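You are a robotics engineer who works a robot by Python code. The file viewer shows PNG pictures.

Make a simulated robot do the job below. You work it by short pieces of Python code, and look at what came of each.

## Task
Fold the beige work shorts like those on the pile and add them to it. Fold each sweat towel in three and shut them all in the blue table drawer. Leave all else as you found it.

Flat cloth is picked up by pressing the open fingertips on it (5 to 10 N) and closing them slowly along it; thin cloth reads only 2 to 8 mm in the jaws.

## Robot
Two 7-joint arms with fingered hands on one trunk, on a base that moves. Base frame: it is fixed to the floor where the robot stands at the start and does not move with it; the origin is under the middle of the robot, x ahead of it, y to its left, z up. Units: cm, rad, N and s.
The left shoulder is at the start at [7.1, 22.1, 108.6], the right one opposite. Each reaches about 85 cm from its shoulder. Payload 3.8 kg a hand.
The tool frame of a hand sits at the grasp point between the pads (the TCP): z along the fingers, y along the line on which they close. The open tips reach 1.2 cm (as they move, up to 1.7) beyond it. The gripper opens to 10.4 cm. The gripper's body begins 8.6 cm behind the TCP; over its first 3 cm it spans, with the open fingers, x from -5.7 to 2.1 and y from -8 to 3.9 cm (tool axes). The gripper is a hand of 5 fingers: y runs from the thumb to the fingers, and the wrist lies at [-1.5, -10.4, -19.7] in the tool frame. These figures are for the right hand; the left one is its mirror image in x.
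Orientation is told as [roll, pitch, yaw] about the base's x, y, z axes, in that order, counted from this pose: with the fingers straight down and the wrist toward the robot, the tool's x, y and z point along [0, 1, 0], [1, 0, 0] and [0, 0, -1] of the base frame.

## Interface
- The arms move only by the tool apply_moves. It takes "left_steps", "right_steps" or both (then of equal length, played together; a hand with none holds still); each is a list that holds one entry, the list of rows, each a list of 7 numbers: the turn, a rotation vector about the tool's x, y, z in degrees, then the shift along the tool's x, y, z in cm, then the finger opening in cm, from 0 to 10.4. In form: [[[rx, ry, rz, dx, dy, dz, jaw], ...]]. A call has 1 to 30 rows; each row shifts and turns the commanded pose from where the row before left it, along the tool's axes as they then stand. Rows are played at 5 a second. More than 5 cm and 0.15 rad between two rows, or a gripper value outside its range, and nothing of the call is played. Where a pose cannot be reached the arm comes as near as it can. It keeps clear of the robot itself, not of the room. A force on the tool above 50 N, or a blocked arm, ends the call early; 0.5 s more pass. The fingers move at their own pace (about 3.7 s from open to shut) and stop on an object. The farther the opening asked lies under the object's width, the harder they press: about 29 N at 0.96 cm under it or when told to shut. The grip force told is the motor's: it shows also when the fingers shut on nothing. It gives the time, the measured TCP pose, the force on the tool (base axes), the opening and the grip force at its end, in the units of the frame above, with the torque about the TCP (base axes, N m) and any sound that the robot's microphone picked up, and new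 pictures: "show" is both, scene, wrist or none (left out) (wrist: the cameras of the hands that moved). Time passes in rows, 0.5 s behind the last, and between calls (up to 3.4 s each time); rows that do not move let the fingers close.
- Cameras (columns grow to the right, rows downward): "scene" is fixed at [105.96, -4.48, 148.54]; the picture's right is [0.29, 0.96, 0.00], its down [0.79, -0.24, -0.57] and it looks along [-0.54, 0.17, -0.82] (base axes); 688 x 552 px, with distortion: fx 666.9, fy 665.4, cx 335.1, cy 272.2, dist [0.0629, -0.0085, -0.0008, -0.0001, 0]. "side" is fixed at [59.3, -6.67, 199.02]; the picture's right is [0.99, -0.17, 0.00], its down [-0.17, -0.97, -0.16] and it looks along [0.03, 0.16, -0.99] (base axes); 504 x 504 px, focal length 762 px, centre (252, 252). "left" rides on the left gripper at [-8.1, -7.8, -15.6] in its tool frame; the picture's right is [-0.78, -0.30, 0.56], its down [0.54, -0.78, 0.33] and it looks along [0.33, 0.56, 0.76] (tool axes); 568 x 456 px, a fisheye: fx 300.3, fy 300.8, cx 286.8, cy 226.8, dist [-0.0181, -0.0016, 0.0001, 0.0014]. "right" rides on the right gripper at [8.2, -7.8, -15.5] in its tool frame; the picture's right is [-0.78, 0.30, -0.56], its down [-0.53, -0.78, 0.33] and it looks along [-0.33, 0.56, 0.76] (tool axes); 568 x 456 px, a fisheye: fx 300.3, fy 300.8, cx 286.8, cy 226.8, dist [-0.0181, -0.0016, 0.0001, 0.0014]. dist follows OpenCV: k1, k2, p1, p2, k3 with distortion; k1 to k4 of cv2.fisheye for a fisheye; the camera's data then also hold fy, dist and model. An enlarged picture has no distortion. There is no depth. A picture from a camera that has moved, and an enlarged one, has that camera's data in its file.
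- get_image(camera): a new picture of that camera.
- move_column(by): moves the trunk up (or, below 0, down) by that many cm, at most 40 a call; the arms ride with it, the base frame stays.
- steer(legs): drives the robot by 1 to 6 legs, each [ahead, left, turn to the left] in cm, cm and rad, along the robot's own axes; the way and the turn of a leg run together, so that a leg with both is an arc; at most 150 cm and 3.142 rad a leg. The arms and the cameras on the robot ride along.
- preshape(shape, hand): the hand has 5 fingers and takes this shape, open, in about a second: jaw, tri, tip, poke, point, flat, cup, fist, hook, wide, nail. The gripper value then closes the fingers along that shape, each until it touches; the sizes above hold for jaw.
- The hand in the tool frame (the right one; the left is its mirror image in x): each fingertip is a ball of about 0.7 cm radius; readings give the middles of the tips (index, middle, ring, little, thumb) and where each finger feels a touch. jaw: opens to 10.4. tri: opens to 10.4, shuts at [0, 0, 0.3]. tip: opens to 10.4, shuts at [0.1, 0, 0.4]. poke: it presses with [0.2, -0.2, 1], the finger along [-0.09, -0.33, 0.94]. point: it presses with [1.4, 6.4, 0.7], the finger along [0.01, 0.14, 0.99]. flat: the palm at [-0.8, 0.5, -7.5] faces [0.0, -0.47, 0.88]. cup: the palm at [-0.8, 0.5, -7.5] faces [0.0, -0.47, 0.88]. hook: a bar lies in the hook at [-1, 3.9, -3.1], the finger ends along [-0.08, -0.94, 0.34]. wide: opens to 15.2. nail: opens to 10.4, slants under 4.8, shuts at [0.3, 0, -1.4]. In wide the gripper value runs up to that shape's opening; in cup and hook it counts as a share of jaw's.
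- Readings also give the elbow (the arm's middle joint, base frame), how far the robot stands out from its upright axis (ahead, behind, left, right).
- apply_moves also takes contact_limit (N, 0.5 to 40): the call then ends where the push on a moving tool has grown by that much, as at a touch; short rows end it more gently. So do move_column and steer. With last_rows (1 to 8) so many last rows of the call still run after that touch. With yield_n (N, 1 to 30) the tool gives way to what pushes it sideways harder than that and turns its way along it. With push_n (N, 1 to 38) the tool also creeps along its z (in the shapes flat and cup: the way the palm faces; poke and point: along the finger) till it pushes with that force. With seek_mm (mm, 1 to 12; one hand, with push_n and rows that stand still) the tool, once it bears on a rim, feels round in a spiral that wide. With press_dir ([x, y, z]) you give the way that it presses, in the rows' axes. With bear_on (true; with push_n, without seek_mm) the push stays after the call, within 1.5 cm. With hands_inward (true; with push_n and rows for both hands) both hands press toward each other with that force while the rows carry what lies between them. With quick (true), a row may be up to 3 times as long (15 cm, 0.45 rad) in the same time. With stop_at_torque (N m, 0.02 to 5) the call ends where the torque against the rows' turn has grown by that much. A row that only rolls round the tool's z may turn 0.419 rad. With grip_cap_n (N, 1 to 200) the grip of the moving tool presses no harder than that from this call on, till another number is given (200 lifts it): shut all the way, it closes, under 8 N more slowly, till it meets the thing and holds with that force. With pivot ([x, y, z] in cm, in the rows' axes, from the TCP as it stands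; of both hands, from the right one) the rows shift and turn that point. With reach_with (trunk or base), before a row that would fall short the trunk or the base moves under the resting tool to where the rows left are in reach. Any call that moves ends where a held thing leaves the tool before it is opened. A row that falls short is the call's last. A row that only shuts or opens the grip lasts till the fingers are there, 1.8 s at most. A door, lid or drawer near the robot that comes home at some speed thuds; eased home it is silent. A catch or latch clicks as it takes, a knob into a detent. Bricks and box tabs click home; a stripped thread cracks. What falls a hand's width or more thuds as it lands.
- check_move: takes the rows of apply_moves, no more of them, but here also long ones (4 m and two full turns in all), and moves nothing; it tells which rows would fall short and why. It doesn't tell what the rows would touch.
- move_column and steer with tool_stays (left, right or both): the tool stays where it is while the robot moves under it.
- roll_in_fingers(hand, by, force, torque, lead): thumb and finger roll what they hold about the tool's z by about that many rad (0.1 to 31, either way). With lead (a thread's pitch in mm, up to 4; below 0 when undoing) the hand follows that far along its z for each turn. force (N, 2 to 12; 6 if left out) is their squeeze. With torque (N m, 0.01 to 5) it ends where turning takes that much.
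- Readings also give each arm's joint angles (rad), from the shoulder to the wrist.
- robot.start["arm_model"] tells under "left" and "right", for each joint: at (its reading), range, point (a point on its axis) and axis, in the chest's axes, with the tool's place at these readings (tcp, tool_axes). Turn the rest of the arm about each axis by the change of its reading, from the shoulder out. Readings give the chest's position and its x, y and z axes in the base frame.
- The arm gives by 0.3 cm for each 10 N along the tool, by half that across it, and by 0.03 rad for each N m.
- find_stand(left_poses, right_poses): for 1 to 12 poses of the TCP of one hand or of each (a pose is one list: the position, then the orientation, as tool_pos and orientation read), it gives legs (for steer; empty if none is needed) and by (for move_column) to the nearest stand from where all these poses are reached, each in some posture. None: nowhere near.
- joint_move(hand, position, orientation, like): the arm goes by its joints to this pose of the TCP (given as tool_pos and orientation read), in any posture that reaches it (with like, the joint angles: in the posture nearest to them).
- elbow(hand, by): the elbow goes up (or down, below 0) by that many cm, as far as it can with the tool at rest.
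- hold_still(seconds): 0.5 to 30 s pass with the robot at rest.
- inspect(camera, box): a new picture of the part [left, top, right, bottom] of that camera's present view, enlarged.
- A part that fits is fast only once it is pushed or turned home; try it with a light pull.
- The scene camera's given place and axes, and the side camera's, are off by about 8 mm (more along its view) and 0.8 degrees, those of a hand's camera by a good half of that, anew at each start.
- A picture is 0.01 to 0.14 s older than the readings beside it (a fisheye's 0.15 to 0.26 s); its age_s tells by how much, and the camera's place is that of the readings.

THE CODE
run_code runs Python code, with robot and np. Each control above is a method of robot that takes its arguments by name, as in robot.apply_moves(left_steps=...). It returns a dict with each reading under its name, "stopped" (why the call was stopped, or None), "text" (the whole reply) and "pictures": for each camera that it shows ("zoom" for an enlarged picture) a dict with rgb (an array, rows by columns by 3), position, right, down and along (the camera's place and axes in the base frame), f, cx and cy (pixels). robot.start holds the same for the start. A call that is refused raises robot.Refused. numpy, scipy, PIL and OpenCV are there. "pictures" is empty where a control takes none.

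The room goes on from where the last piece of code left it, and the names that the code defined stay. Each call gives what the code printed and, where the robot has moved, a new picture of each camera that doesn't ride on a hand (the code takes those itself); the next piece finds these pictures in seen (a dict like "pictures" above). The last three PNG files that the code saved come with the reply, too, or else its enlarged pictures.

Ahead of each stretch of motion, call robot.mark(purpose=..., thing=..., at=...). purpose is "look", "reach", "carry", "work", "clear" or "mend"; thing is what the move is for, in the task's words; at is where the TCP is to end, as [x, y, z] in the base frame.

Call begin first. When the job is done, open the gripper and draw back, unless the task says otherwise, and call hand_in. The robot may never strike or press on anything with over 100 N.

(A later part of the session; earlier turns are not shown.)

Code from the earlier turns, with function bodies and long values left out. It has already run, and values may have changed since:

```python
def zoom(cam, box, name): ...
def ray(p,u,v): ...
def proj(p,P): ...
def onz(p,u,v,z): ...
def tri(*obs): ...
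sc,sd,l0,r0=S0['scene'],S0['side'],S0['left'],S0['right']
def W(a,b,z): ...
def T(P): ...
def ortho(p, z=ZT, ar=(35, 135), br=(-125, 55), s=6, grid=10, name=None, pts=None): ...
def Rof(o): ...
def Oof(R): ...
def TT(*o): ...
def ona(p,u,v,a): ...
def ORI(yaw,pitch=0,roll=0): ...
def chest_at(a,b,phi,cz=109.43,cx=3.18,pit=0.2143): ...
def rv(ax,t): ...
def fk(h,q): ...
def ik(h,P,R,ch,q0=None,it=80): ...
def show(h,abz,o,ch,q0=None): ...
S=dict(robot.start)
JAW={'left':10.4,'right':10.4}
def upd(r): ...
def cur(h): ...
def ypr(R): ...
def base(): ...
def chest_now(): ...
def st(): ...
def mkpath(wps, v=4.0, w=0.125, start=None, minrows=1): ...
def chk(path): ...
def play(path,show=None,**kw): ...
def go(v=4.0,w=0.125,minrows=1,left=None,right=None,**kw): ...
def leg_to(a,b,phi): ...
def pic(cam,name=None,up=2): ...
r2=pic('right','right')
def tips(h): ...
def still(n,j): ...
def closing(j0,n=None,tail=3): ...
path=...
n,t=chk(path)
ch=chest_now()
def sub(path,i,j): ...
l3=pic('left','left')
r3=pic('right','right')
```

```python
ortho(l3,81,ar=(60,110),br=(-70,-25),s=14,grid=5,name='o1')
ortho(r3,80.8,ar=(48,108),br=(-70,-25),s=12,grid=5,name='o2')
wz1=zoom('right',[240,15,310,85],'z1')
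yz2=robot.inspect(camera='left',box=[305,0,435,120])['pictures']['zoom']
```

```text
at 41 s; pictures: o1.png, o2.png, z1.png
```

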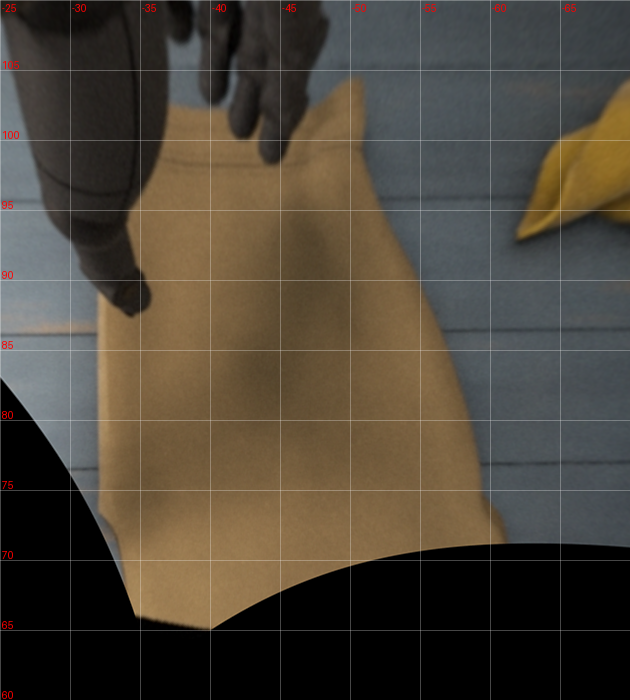

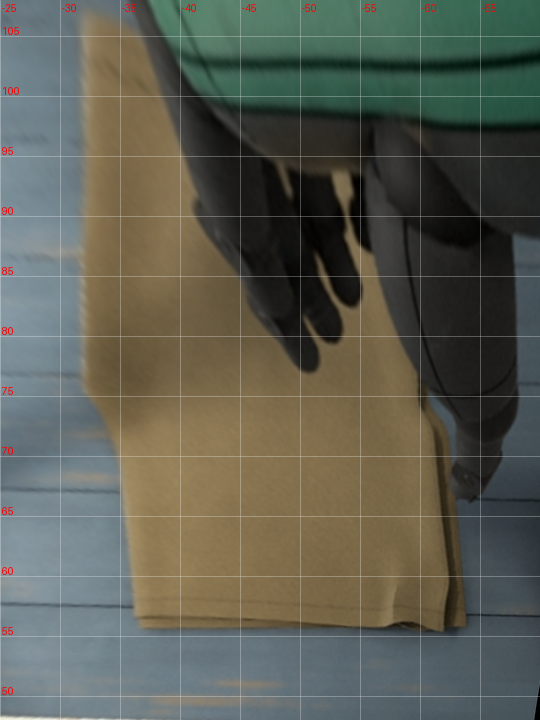

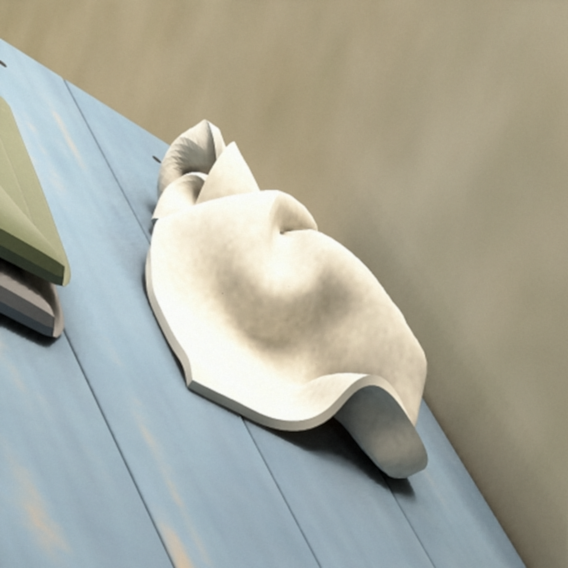

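```python
robot.mark(purpose='reach',thing='beige work shorts',at=W(76.3,-56.8,81.8).round(1).tolist())
path=mkpath({'left':[((77.5,-36.8,87.5),(-11,0,-5),10.4),((76.3,-36.6,83),(-8,0,-5),10.4)],
             'right':[((75,-57.3,88),(13,1,5),10.4),((76.3,-56.8,83),(8,0,5),10.4)]},v=[4,2.5])
n,t=chk(path); print(n,t[:200])
if t.startswith('every'):
    r=play(path); st()
    if not r['stopped']:
        c=still(6,10.4)+closing(10.4,21,3)
        r=upd(robot.apply_moves(left_steps=[c],right_steps=[c],push_n=9)); JAW.update(left=0,right=0); st()
        l3=pic('left','left'); r3=pic('right','right')
```

```text
10 every row is in reach
left fingertips at the last pose, as now bent (base frame): [[88.8, -7.6, 82.7], [88.4, -5.9, 82.6], [88.0, -4.3, 82.8], [87.8, -2.7, 84.1], [79.7, -8.9, 82.8]]
right fingertips 
t 43.5 stopped None base [ 20.01 -31.08  -0.58] chest [ 22.47 -33.21 109.5 ] travel [-17.1, 28.5]
  left [ 76.24 -36.65  83.09] [-7.9 -0.2 -4.8] gap 10.15 gf 0.0 F [ 0.21 -0.29 -0.1 ] elb [57. -2. 93.] q [ 0.55  0.96 -0.39  2.22  0.52 -1.59  1.15]
  right [ 76.37 -56.66  83.07] [8.2 0.3 5.3] gap 10.07 gf 0.1 F [-0.15  0.16  0.3 ] elb [ 36. -73. 104.] q [ 1.61  0.24 -1.5   1.26  1.26 -0.9   0.38]
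t 55.8 stopped None base [ 20.   -31.08  -0.58] chest [ 22.3  -33.17 109.52] travel [-17.1, 28.5]
  left [ 76.3  -36.91  81.59] [-8.   0.6 -5.1] gap 1.13 gf 28.9 F [ 2.21 -4.12  9.2 ] elb [57. -2. 92.] q [ 0.52  0.95 -0.41  2.21  0.48 -1.55  1.16]
  right [ 76.4  -56.26  81.85] [8.4 1.1 5.2] gap 1.4 gf 28.9 F [1.56 3.37 8.7 ] elb [ 36. -73. 103.] q [ 1.58  0.23 -1.5   1.26  1.23 -0.87  0.39]
at 56 s; pictures: scene, side, left.png, right.png
```

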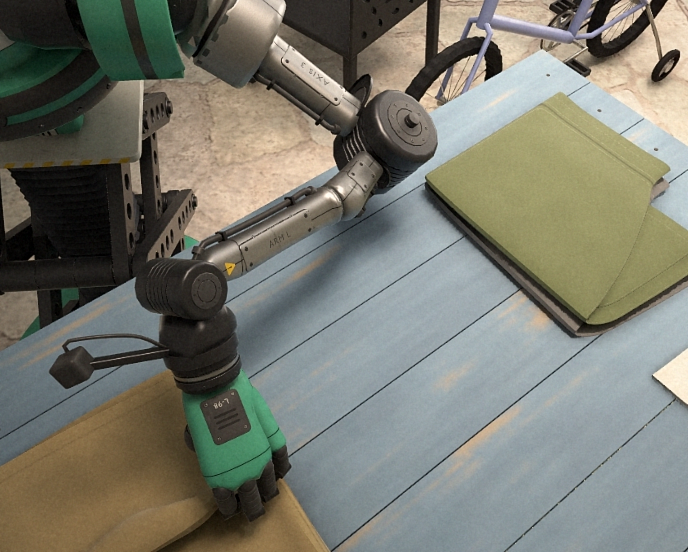

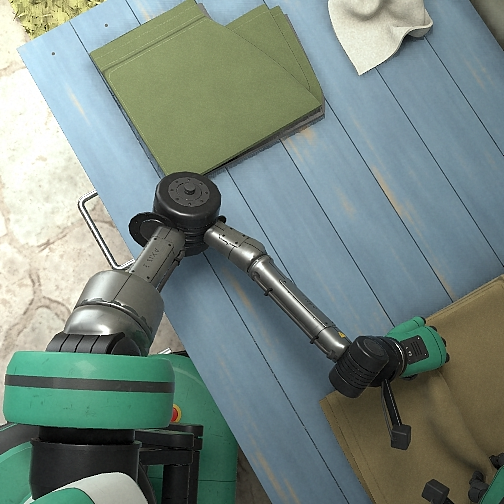

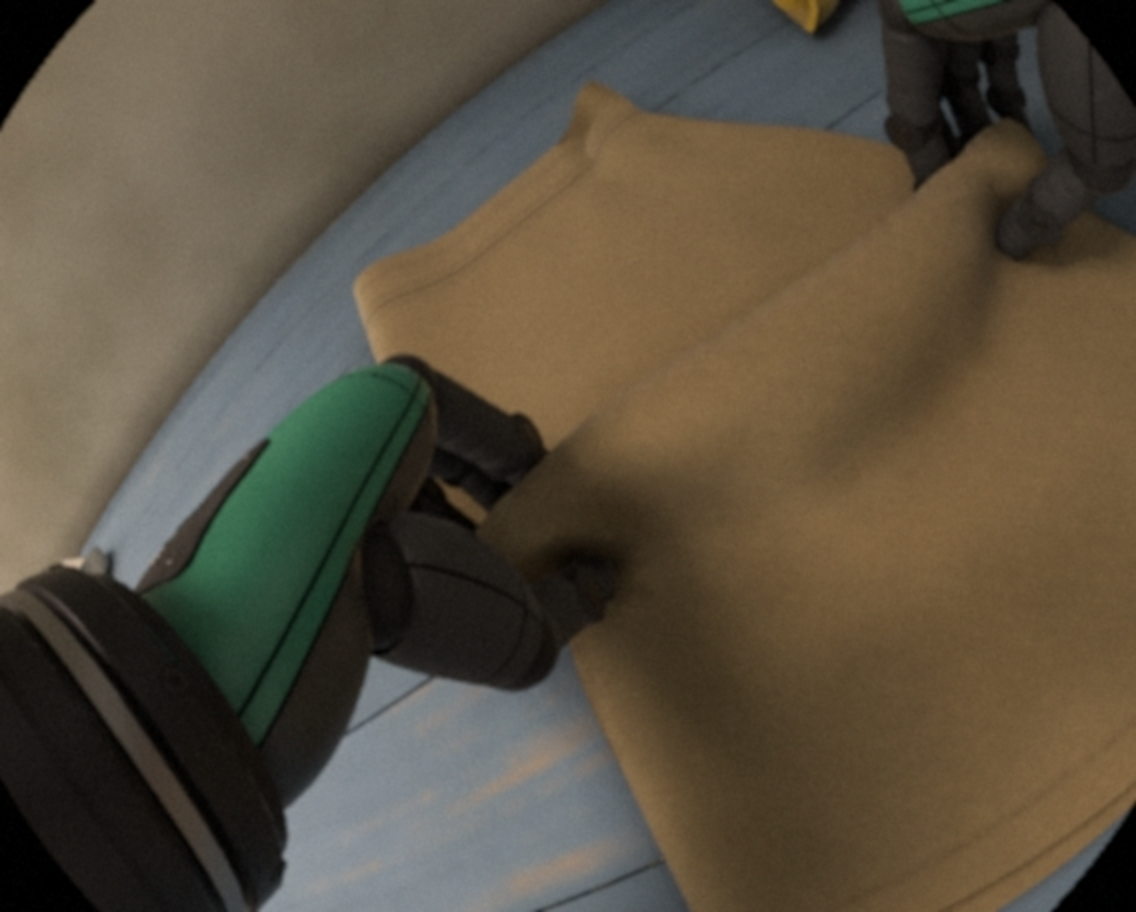

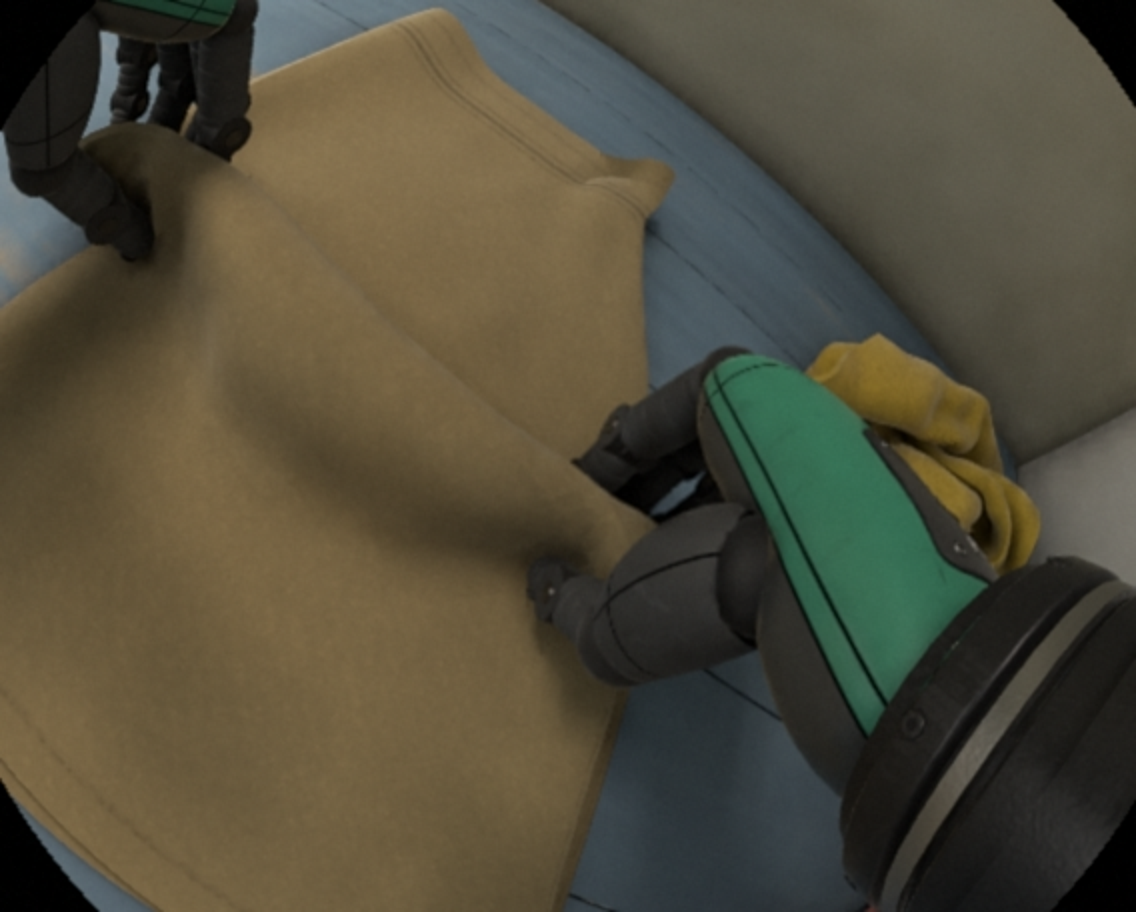

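```python
for stn in [(20.5,-22,0.87),(20.5,-18,0.75),(20.5,-24,1.0)]:
    ch=chest_at(*stn); print(stn)
    ql=S['left_joint angles']; qr=S['right_joint angles']
    for b,z,pt in [(31,108,10),(20,96,25),(9,86,45)]:
        ql=show('left',(61.3,b,z),(68,pt,-5),ch,ql); qr=show('right',(80.6,b,z),(95,pt,5),ch,qr)
```

```text
(20.5, -22, 0.87)
left (61.3, 31, 108) (68, 10, -5) err 0.02 [ 1.62  0.08 -0.77  1.31  0.33 -1.8   0.96] elbow [ 27.  20. 106.] wrist [ 53.  20. 125.] ext 52.8
right (80.6, 31, 108) (95, 10, 5) err 4.73 [ 1.89  0.33 -1.13  0.64  1.66 -1.12 -0.48] elbow [ 65. -14. 113.] wrist [ 81.  13. 123.] ext 60.7
left (61.3, 20, 96) (68, 25, -5) err 0.00 [ 1.31  0.12 -1.11  1.76 -0.02 -1.85  1.3 ] elbow [25. 19. 96.] wrist [ 52.   5. 109.] ext 44.1
right (80.6, 20, 96) (95, 25, 5) err 0.00 [ 1.46  0.77 -0.98  1.18  1.86 -0.9  -0.64] elbow [ 70. -26. 103.] wrist [ 85.   3. 109.] ext 54.8
left (61.3, 9, 86) (68, 45, -5) err 0.00 [ 1.17 -0.04 -1.59  1.68 -0.49 -1.95  1.61] elbow [26. 13. 92.] wrist [50. -9. 92.] ext 45.8
right (80.6, 9, 86) (95, 45, 5) err 0.03 [ 0.7   1.02 -0.54  1.45  2.5  -0.69 -1.41] elbow [ 67. -39.  95.] wrist [ 86. -12.  92.] ext 50.3
(20.5, -18, 0.75)
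left (61.3, 31, 108) (68, 10, -5) err 0.00 [ 1.7   0.33 -0.96  1.54  0.57 -1.9   1.2 ] elbow [ 27.  28. 108.] wrist [ 53.  20. 125.] ext 48.7
right (80.6, 31, 108) (95, 10, 5) err 3.66 [ 1.94  0.14 -1.13  0.43  1.73 -1.18 -0.61] elbow [ 63. -11. 114.] wrist [ 82.  14. 124.] ext 61.8
left (61.3, 20, 96) (68, 25, -5) err 0.01 [ 1.68  0.3  -1.46  1.89  0.41 -1.94  1.74] elbow [ 27.  27. 106.] wrist [ 52.   5. 109.] ext 41.1
right (80.6, 20, 96) (95, 25, 5) err 0.00 [ 1.48  0.68 -1.01  1.18  1.88 -0.93 -0.67] elbow [ 69. -25. 103.] wrist [ 85.   3. 109.] ext 54.9
left (61.3, 9, 86) (68, 45, -5) err 0.02 [ 2.07 -0.35 -2.21  1.73  0.83 -1.96  2.56] elbow [ 38.  12. 114.] wrist [50. -9. 92.] ext 44.7
right (80.6, 9, 86) (95, 45, 5) err 0.02 [ 0.79  0.93 -0.61  1.43  2.43 -0.76 -1.38] elbow [ 65. -37.  94.] wrist [ 86. -12.  92.] ext 50.8
(20.5, -24, 1.0)
left (61.3, 31, 108) (68, 10, -5) err 0.03 [ 1.69 -0.1  -0.8   1.06  0.34 -1.65  0.91] elbow [ 25.  16. 108.] wrist [ 53.  20. 125.] ext 56.5
right (80.6, 31, 108) (95, 10, 5) err 3.69 [ 1.9   0.45 -1.14  0.62  1.66 -1.15 -0.48] elbow [ 66. -13. 113.] wrist [ 82.  14. 124.] ext 60.8
left (61.3, 20, 96) (68, 25, -5) err 0.00 [ 1.34 -0.01 -1.13  1.61 -0.   -1.73  1.27] elbow [23. 15. 97.] wrist [ 52.   5. 109.] ext 47.3
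right (80.6, 20, 96) (95, 25, 5) err 0.00 [ 1.43  0.96 -0.99  1.27  1.9  -0.85 -0.61] elbow [ 72. -27. 104.] wrist [ 85.   3. 109.] ext 53.5
left (61.3, 9, 86) (68, 45, -5) err 0.00 [ 1.17 -0.12 -1.6   1.59 -0.48 -1.83  1.6 ] elbow [24. 10. 92.] wrist [50. -9. 92.] ext 47.6
right (80.6, 9, 86) (95, 45, 5) err 0.01 [ 0.41  1.09 -0.25  1.52  2.52 -0.66 -1.42] elbow [ 67. -39.  95.] wrist [ 86. -12.  92.] ext 49.2
at 56 s; pictures: none, as the robot has not moved
```

```python
path=mkpath({'left':[((76.3,-37.1,85),(-8,0,-5),0),((77,-38,97),(-13,5,-5),0),((78,-43,108.5),(-21,12,-5),0)],
             'right':[((76.4,-56.1,85.2),(8,0,5),0),((77,-57,97),(6,5,5),0),((78,-62,108.5),(4,12,5),0)]},v=[1.5,3,3])
n,t=chk(path); print(n,t[:300])
if t.startswith('every'):
    robot.mark(purpose='carry',thing='beige work shorts',at=W(80.6,9,86).round(1).tolist())
    r=play(path); st()
    l3=pic('left','left'); r3=pic('right','right')
```

```text
11 every row is in reach
left fingertips at the last pose, as now bent (base frame): [[89.8, -13.8, 107.8], [89.8, -12.2, 107.7], [89.2, -10.6, 107.9], [89.2, -8.9, 108.9], [88.1, -13.6, 107.8]]
right fingertips at the last pose, as now bent (base frame): [[96.0, -30.1, 107.9], [96.7, -31.7, 107.7], [9
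t 60.0 stopped None base [ 20.   -31.08  -0.58] chest [ 22.5  -33.22 109.52] travel [-17.1, 28.5]
  left [ 78.33 -43.02 107.8 ] [-20.8  11.2  -5. ] gap 0.49 gf 28.9 F [-0.33 -0.31 -1.6 ] elb [ 66. -11. 102.] q [ 1.36  0.8  -0.53  2.04  0.79 -1.85  0.89]
  right [ 78.27 -62.1  107.8 ] [ 3.8 11.2  4.5] gap 0.27 gf 29.6 F [-0.06  0.13 -1.1 ] elb [ 35. -74. 113.] q [ 1.91  0.28 -1.25  1.19  1.39 -1.11  0.31]
at 61 s; pictures: scene, side, left.png, right.png
```

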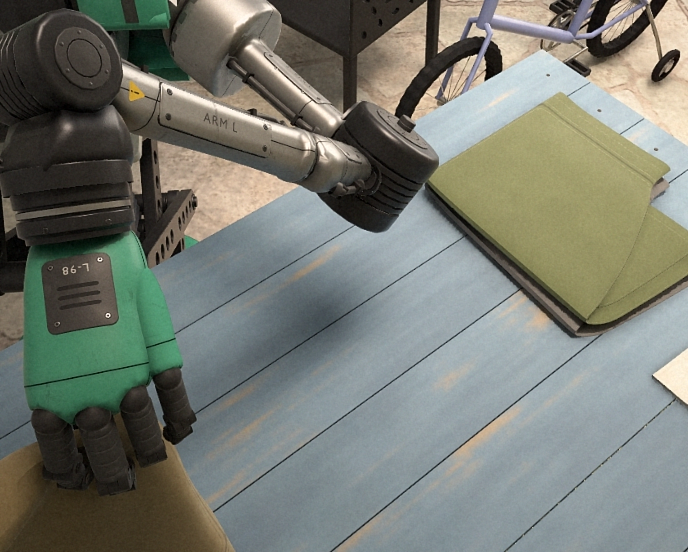

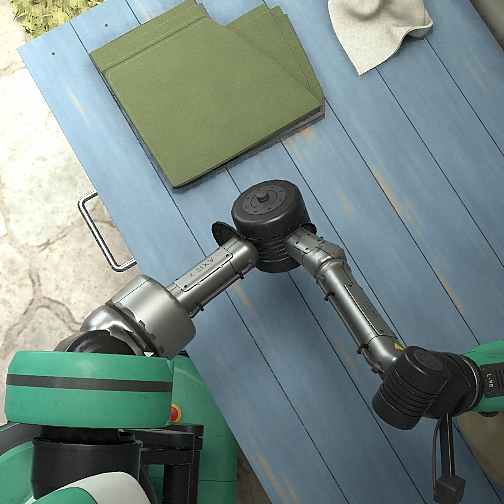

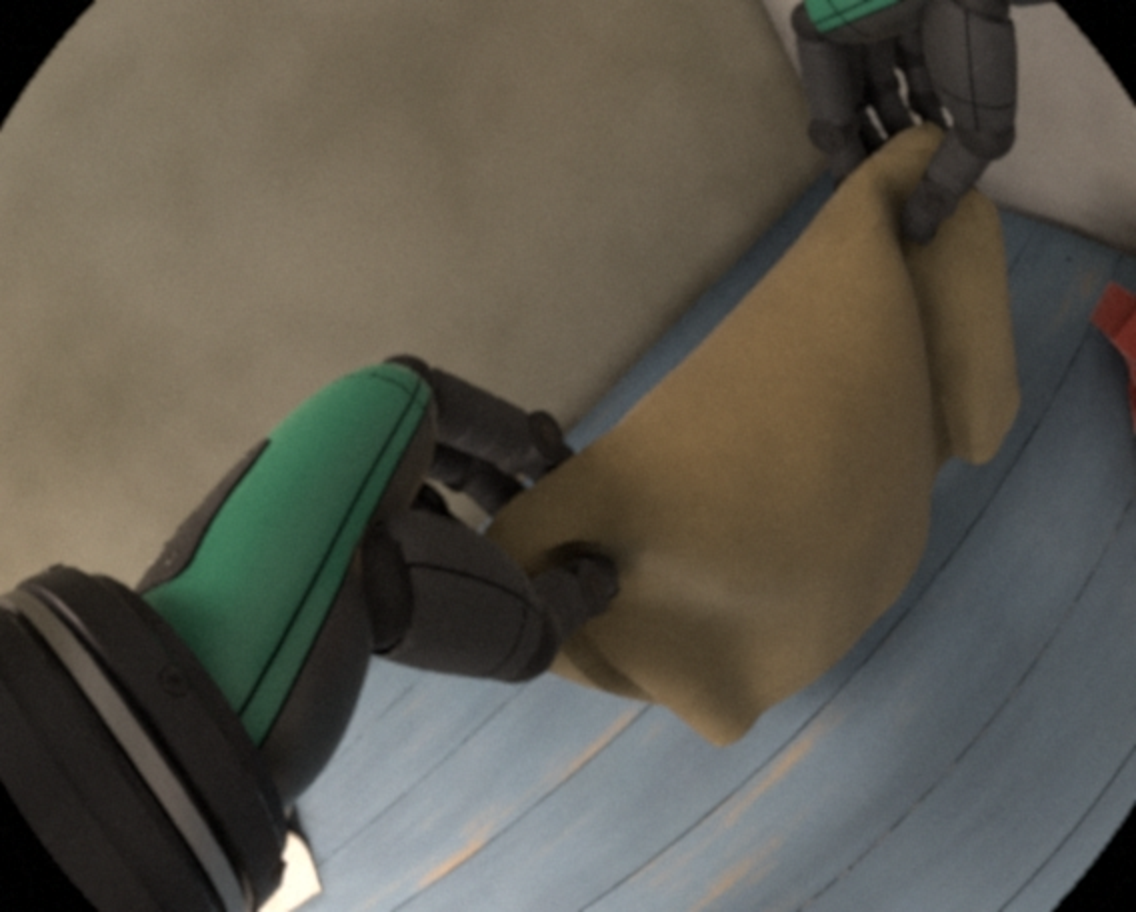

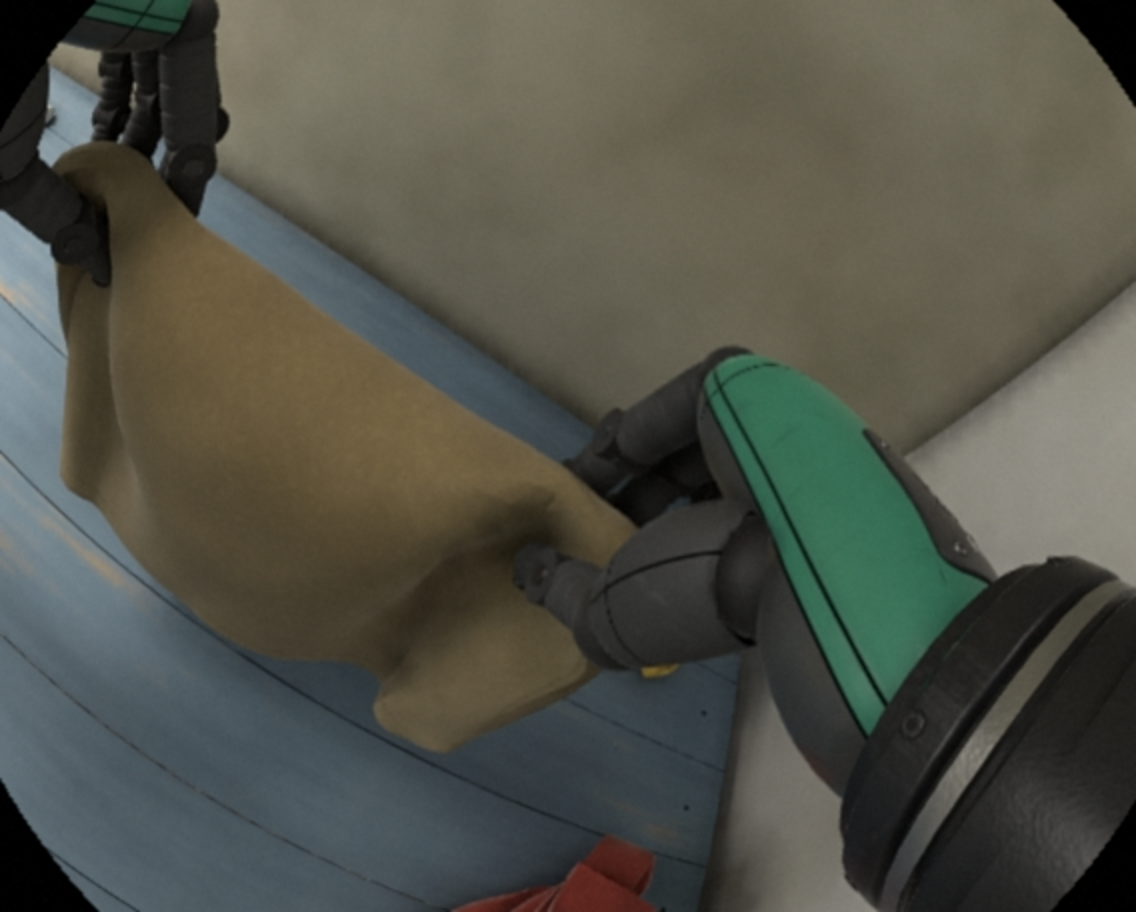

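```python
print('bike wheel',T(onz(r2,113,101,0)),'grill leg',T(onz(r2,69,93,0)),T(onz(sc,350,140,0)),'bike rear',T(onz(sc,600,56,0)))
print(leg_to(20.5,-19,0.95))
r=upd(robot.steer(legs=[leg_to(20.5,-19,0.95)])); st()
l3=pic('left','left'); r3=pic('right','right')
```

```text
bike wheel [ 2.52 62.54  0.  ] grill leg [-16.26  53.92   0.  ] [-20.1  55.2   0. ] bike rear [  0.66 147.12   0.  ]
[3.007331017430358, 13.009481245130464, 1.529]
t 66.2 stopped None base [ 20.48 -19.67   0.94] chest [ 22.18 -16.94 109.53] travel [-17.1, 28.5]
  left [ 34.62  38.38 107.82] [66.5 11.2 -4.9] gap 0.43 gf 28.8 F [ 0.2   0.25 -1.8 ] elb [  2.  27. 102.] q [ 1.35  0.8  -0.53  2.04  0.79 -1.85  0.89]
  right [ 53.69  37.44 107.82] [91.  11.4  5. ] gap 0.24 gf 29.1 F [ 0.06 -0.13 -1.1 ] elb [ 63.  -7. 113.] q [ 1.91  0.28 -1.25  1.19  1.39 -1.11  0.32]
at 67 s; pictures: scene, side, left.png, right.png
```

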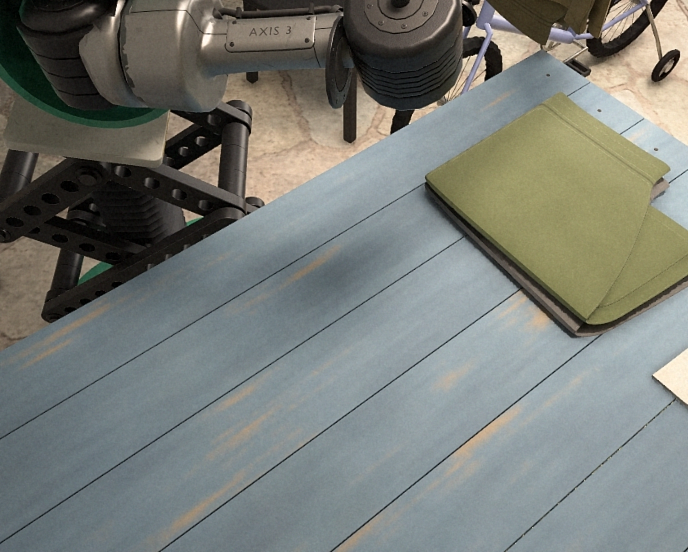

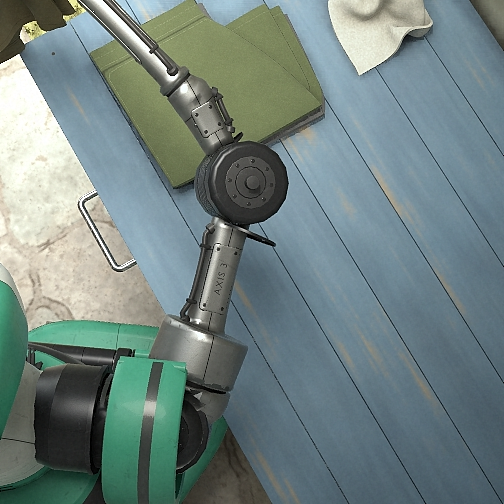

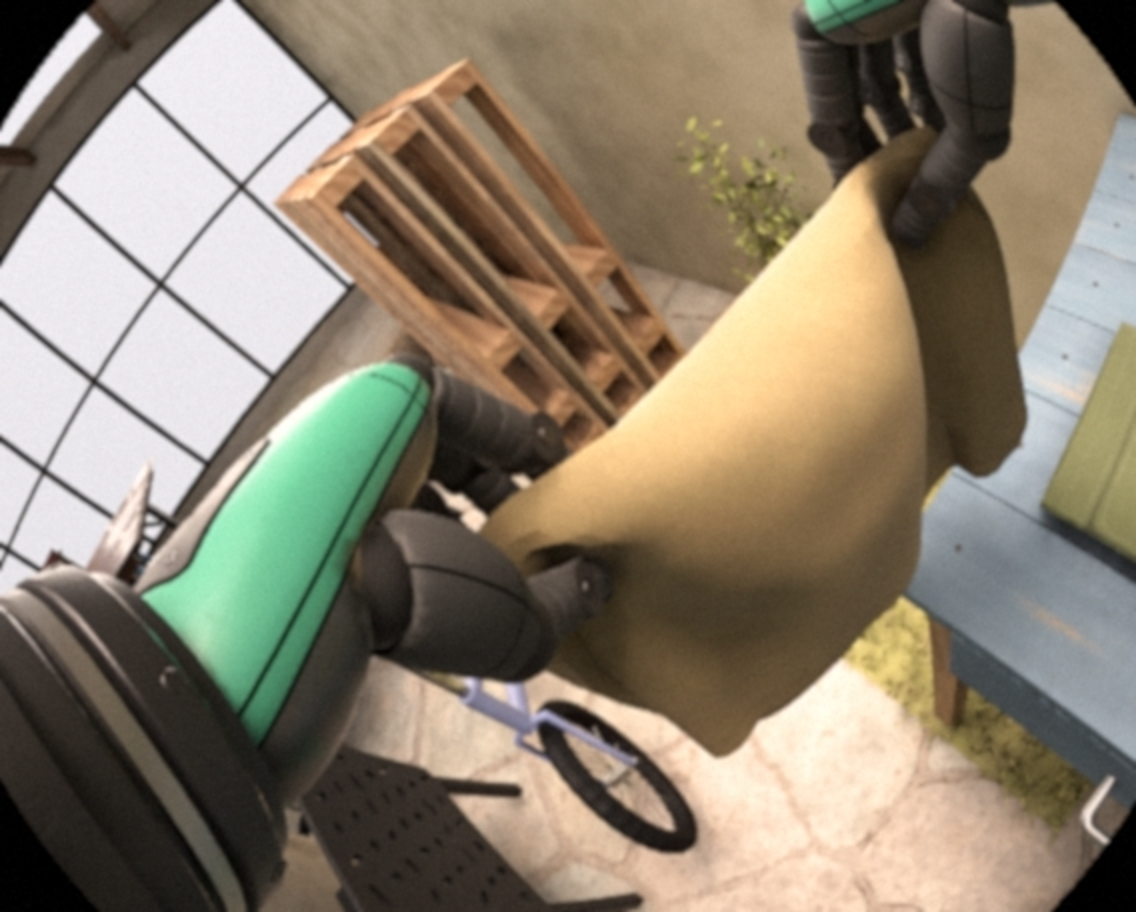

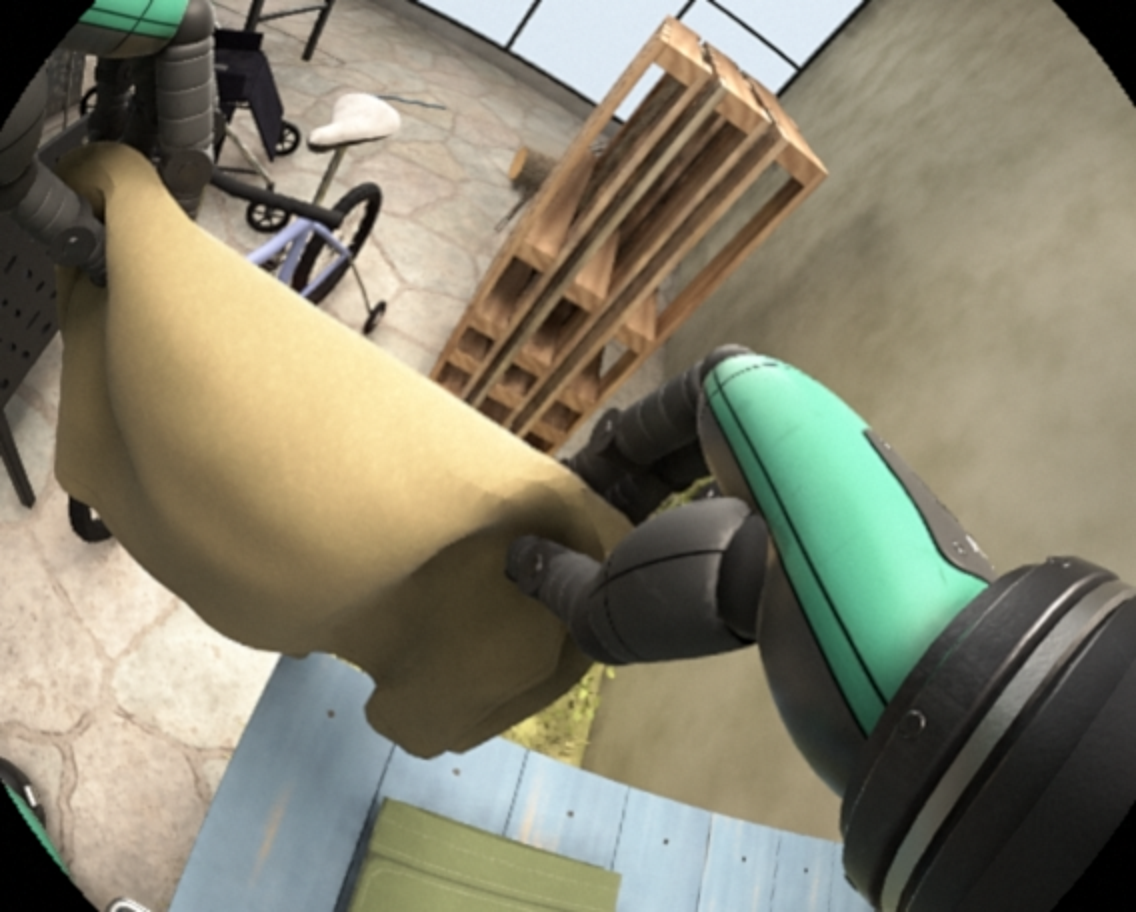

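```python
for bb in (33,31.5,30,28):
    path=mkpath({'left':[((48,36.5,108.5),(67,12,-5),0),((61.3,bb,108),(70,15,-5),0)],
             'right':[((67.1,36,108.5),(90,13,5),0),((80.5,bb,108),(88,18,7),0)]},v=3.5)
    n,t=chk(path); print(bb,n,t[:200])
    if t.startswith('every'): break
if t.startswith('every'):
    r=play(path); st()
    l3=pic('left','left'); r3=pic('right','right')
```

```text
33 8 every row is in reach
left fingertips at the last pose, as now bent (base frame): [[47.3, 53.5, 108.1], [44.9, 53.6, 107.8], [43.3, 52.5, 108.1], [41.6, 52.6, 109.0], [46.2, 52.0, 107.9]]
right finger
t 71.0 stopped None base [ 20.48 -19.66   0.94] chest [ 22.21 -16.87 109.45] travel [-17.1, 28.5]
  left [ 61.31  33.03 107.99] [69.7 15.1 -4.9] gap 0.35 gf 29.1 F [ 1.34  0.46 -2.1 ] elb [ 24.  23. 109.] q [ 1.74  0.06 -1.02  1.28  0.46 -1.7   1.13]
  right [ 80.52  32.95 108.04] [88.1 18.   6.7] gap 0.24 gf 28.9 F [-0.32  0.01 -1.1 ] elb [ 65.  -8. 114.] q [ 1.91  0.34 -1.03  0.45  1.66 -1.13 -0.54]
at 72 s; pictures: scene, side, left.png, right.png
```

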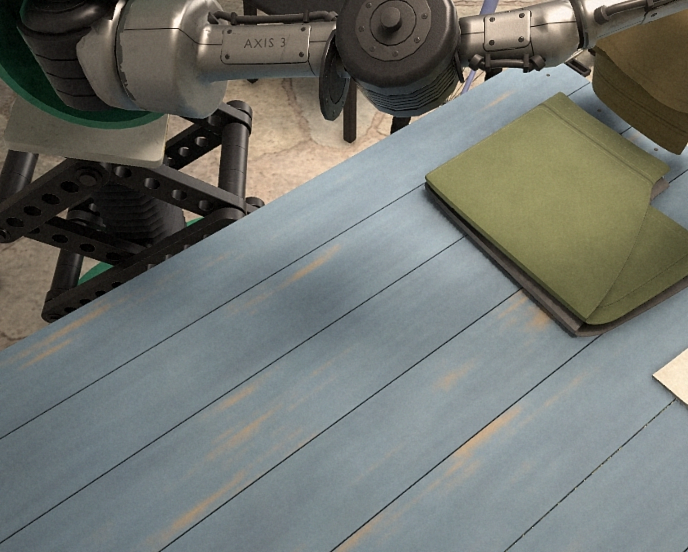

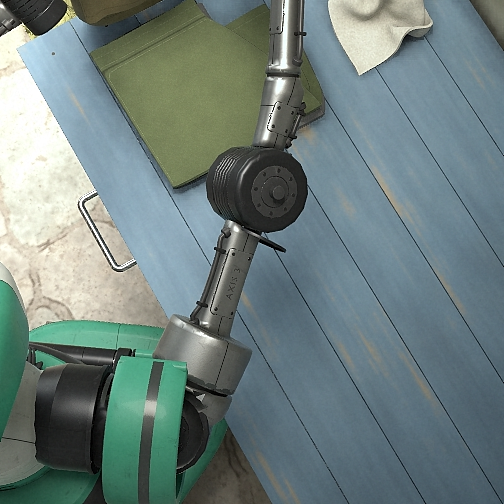

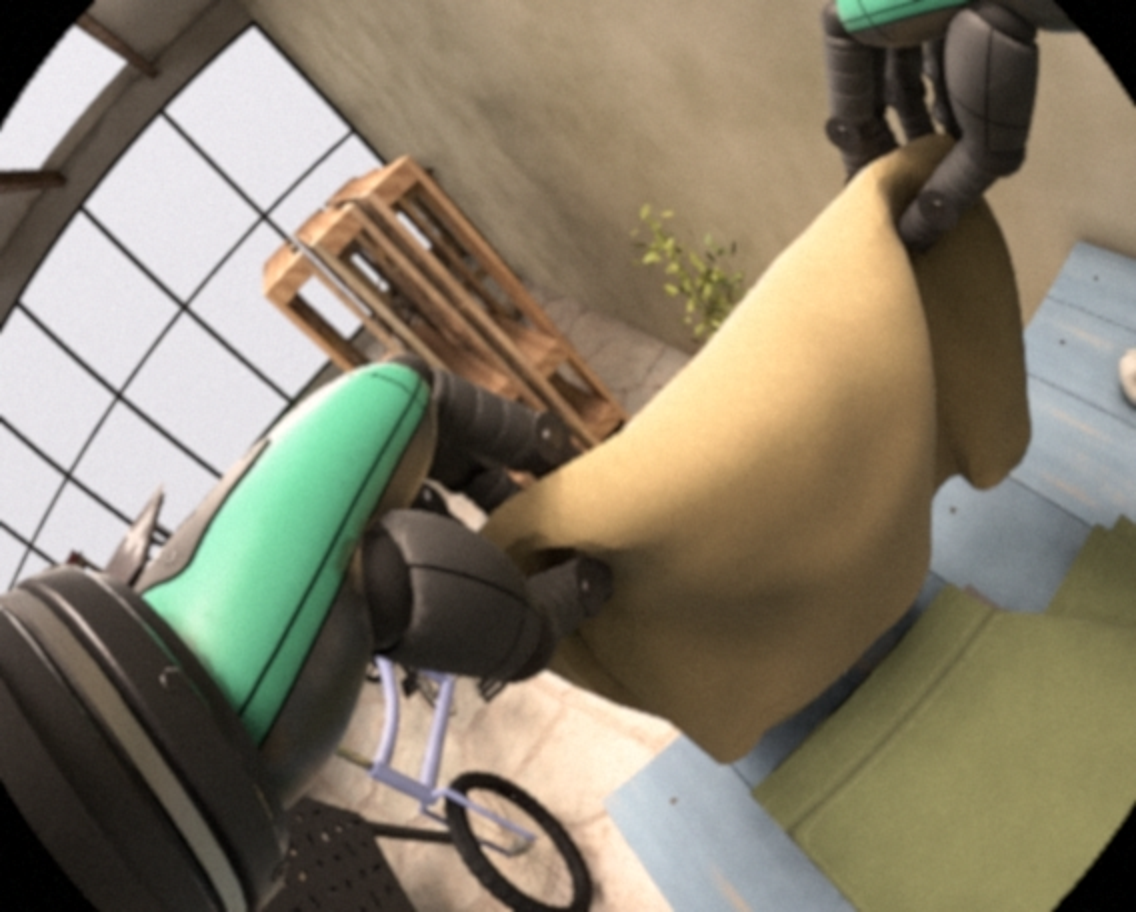

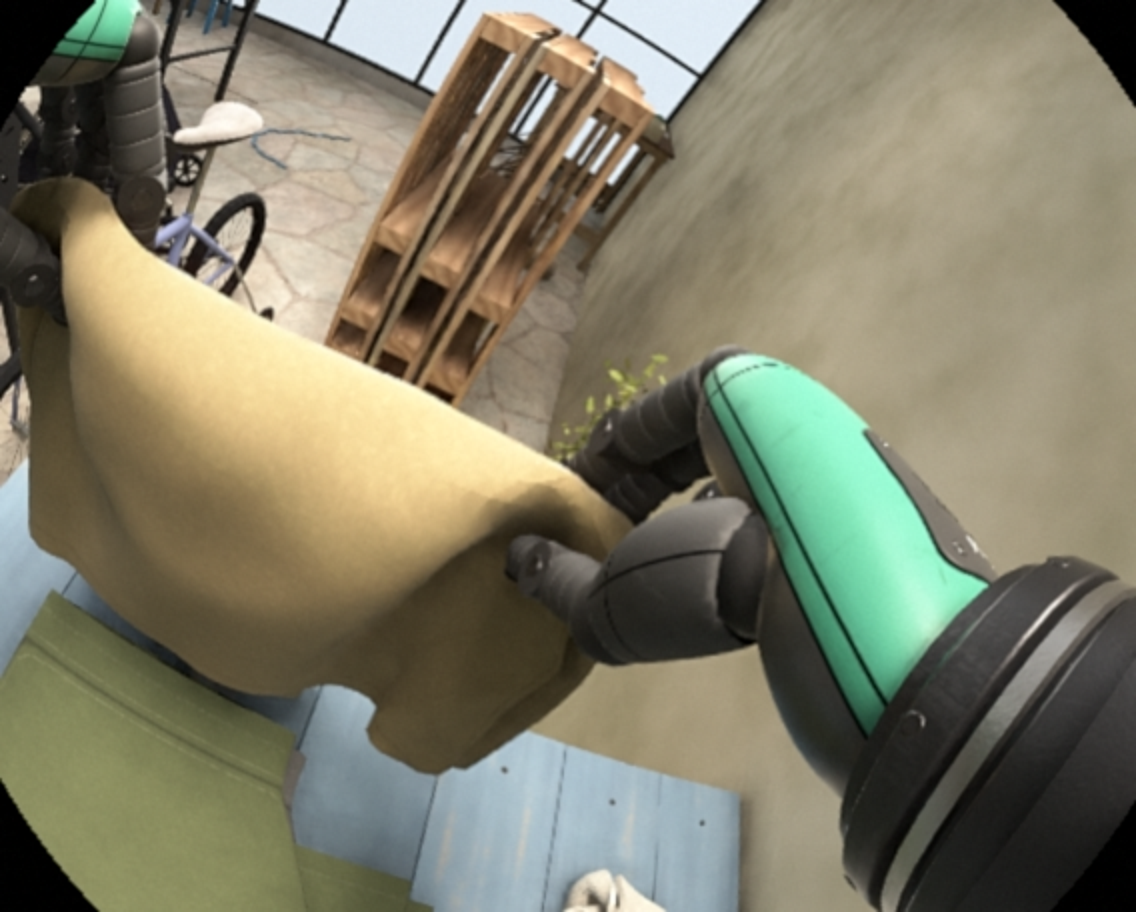

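```python
za=zoom('scene',[540,0,688,170],'z1')
zb=zoom('right',[150,250,330,400],'z2')
zc=zoom('side',[20,0,240,60],'z3')
```

```text
at 73 s; pictures: z1.png, z2.png, z3.png
```

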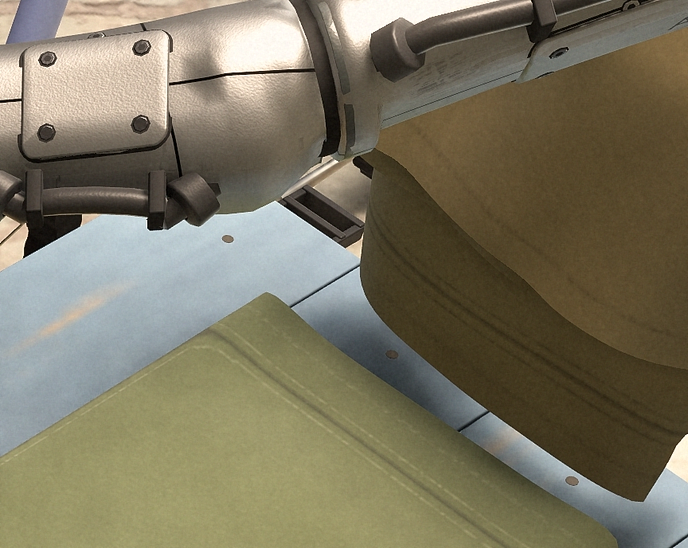

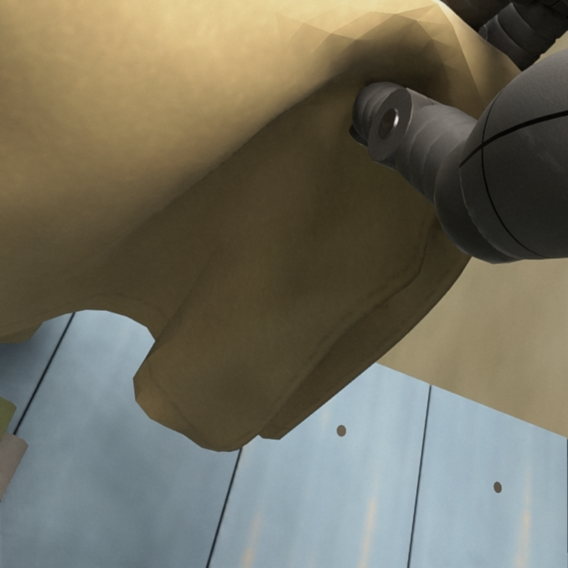

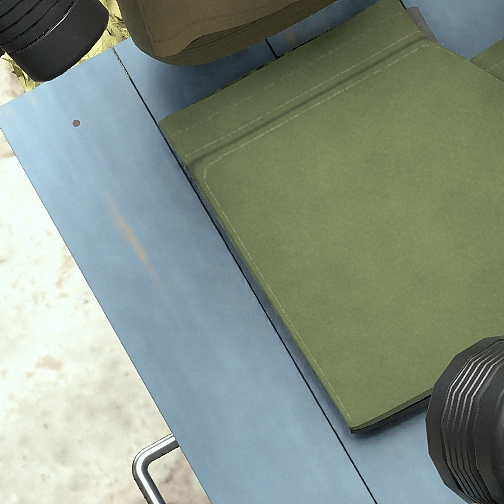

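```python
prof=[(30.3,106,17),(25,99.7,22),(17,91.5,33),(9.2,86.4,45)]
path=mkpath({'left':[((61.3,b,z),(y,p,-5),0) for (b,z,p),y in zip(prof,(71,72,72,70))],
             'right':[((80.6,b,z),(y,p+1,6),0) for (b,z,p),y in zip(prof,(89,91,93,95))]},v=2.2)
n,t=chk(path); print(n,t[:400])
if t.startswith('every'):
    r=play(path); st()
    l3=pic('left','left'); r3=pic('right','right')
```

```text
15 every row is in reach
left fingertips at the last pose, as now bent (base frame): [[56.0, 30.8, 87.0], [53.3, 31.2, 87.0], [51.7, 30.1, 86.7], [50.0, 29.7, 87.5], [54.6, 29.7, 86.2]]
right fingertips at the last pose, as now bent (base frame): [[70.9, 37.4, 87.2], [72.8, 37.6, 86.6], [74.6, 38.1, 86.5], [76.2, 38.2, 87.3], [71.4, 35.9, 86.2]]
t 76.4 stopped None base [ 20.48 -19.66   0.94] chest [ 22.22 -16.91 109.54] travel [-17.1, 28.5]
  left [61.43  9.09 86.46] [70.4 44.7 -5.3] gap 0.35 gf 28.6 F [ 0.33  1.48 -0.7 ] elb [28. 13. 94.] q [ 1.25 -0.21 -1.68  1.56 -0.37 -2.    1.7 ]
  right [80.54  9.2  86.44] [94.6 46.1  6.4] gap 0.22 gf 28.8 F [0.37 0.72 0.2 ] elb [ 66. -38.  96.] q [ 0.35  1.1  -0.19  1.54  2.56 -0.74 -1.44]
at 77 s; pictures: scene, side, left.png, right.png
```

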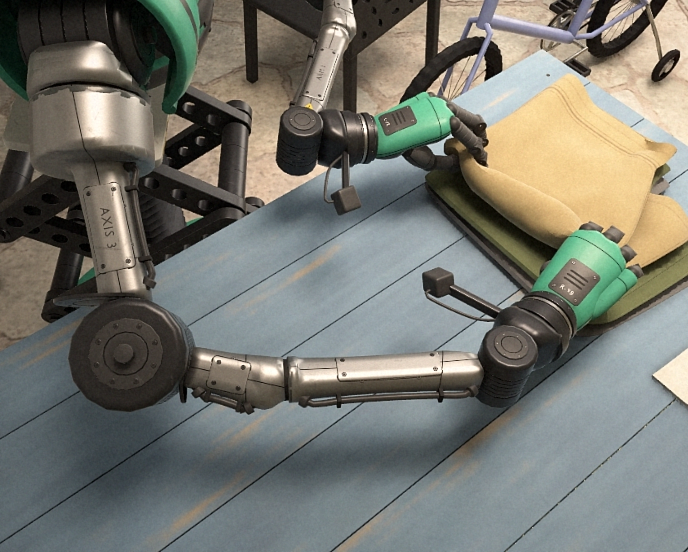

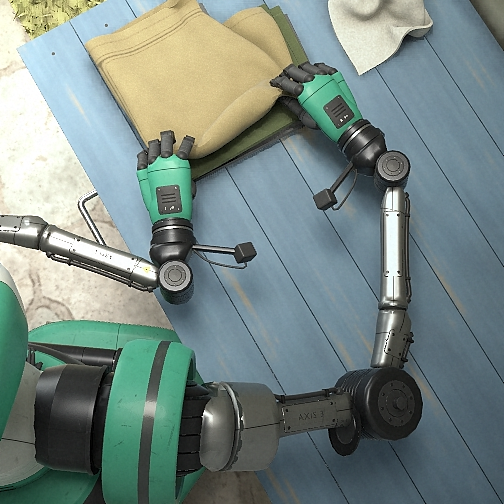

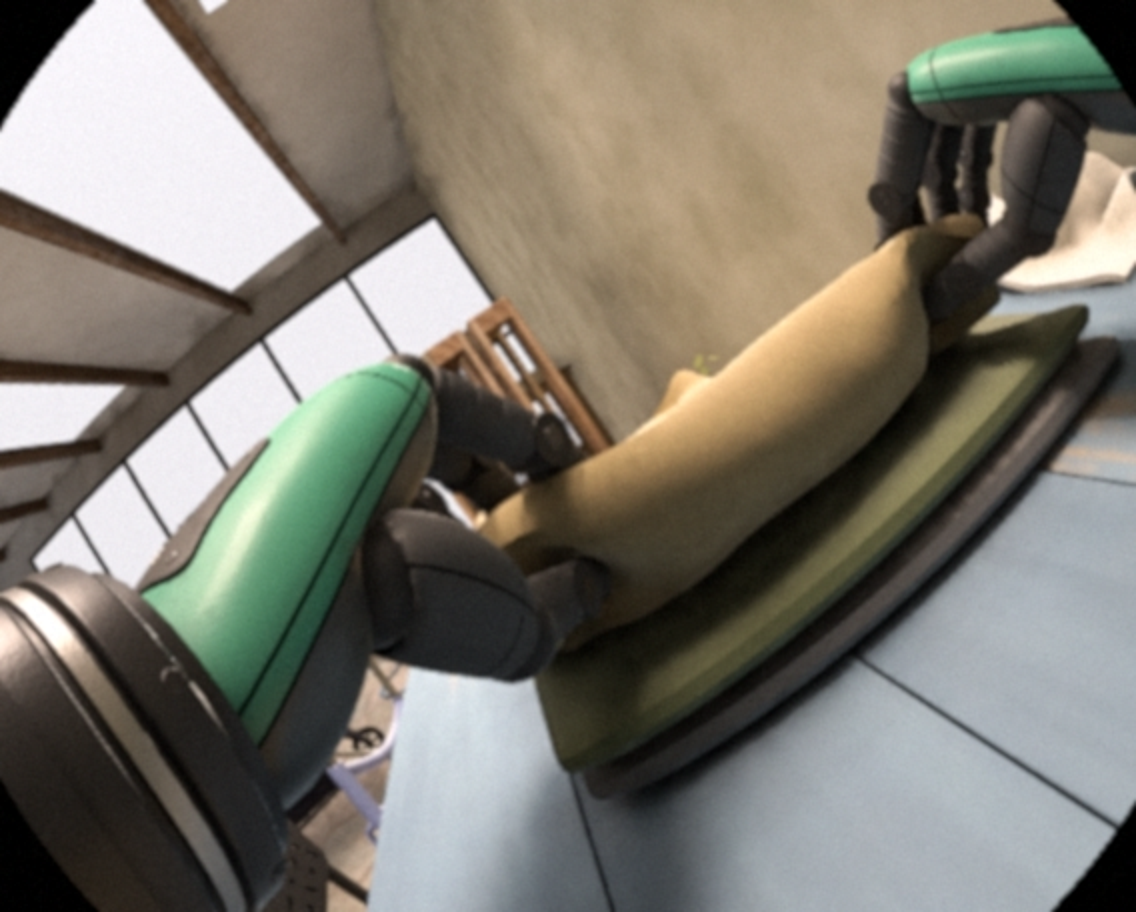

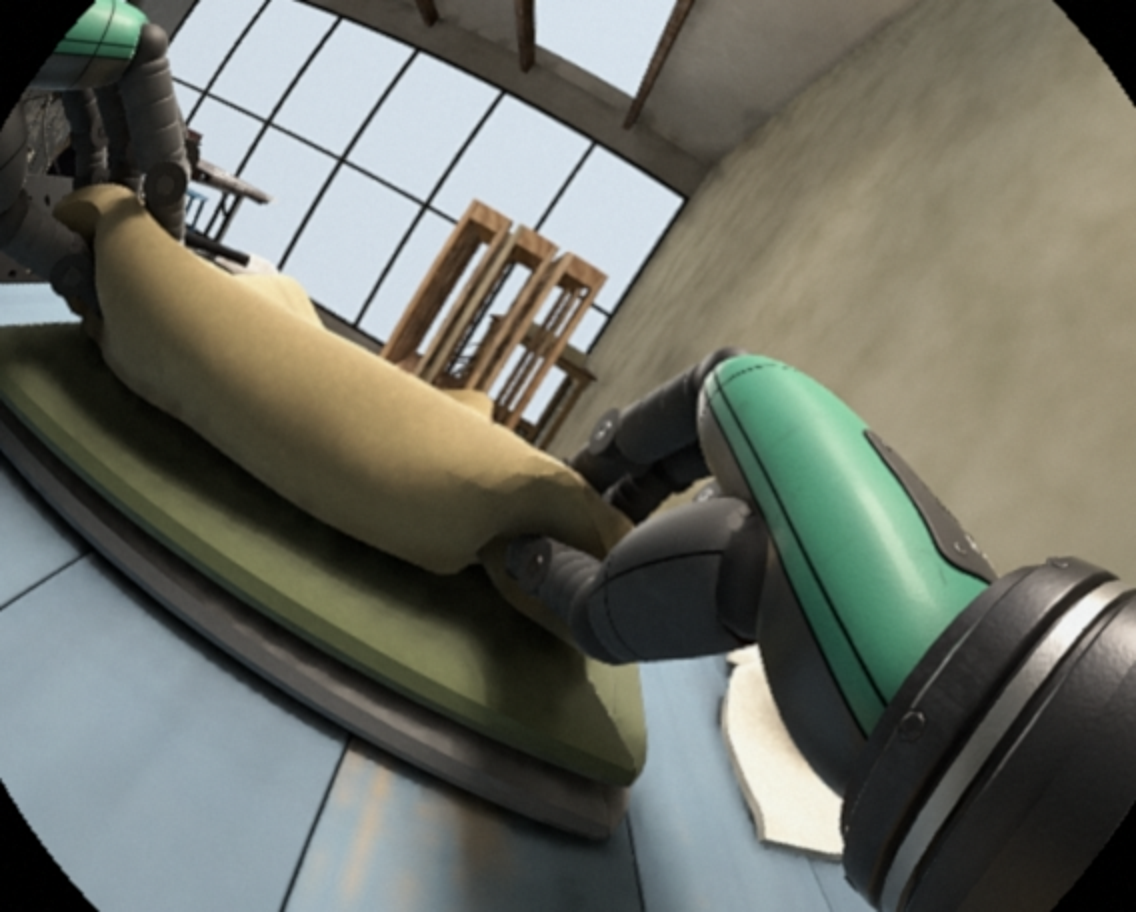

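```python
za=zoom('scene',[420,60,688,340],'z1')
zb=zoom('side',[70,0,340,200],'z2')
ortho(seen['side'],85,ar=(48,95),br=(-5,40),s=14,grid=5,name='o1',pts=[(56.5,31.4),(75.7,30.8),(57.3,4.9),(84.4,4.9),(87.4,23.4)])
```

```text
at 78 s; pictures: z1.png, z2.png, o1.png
```

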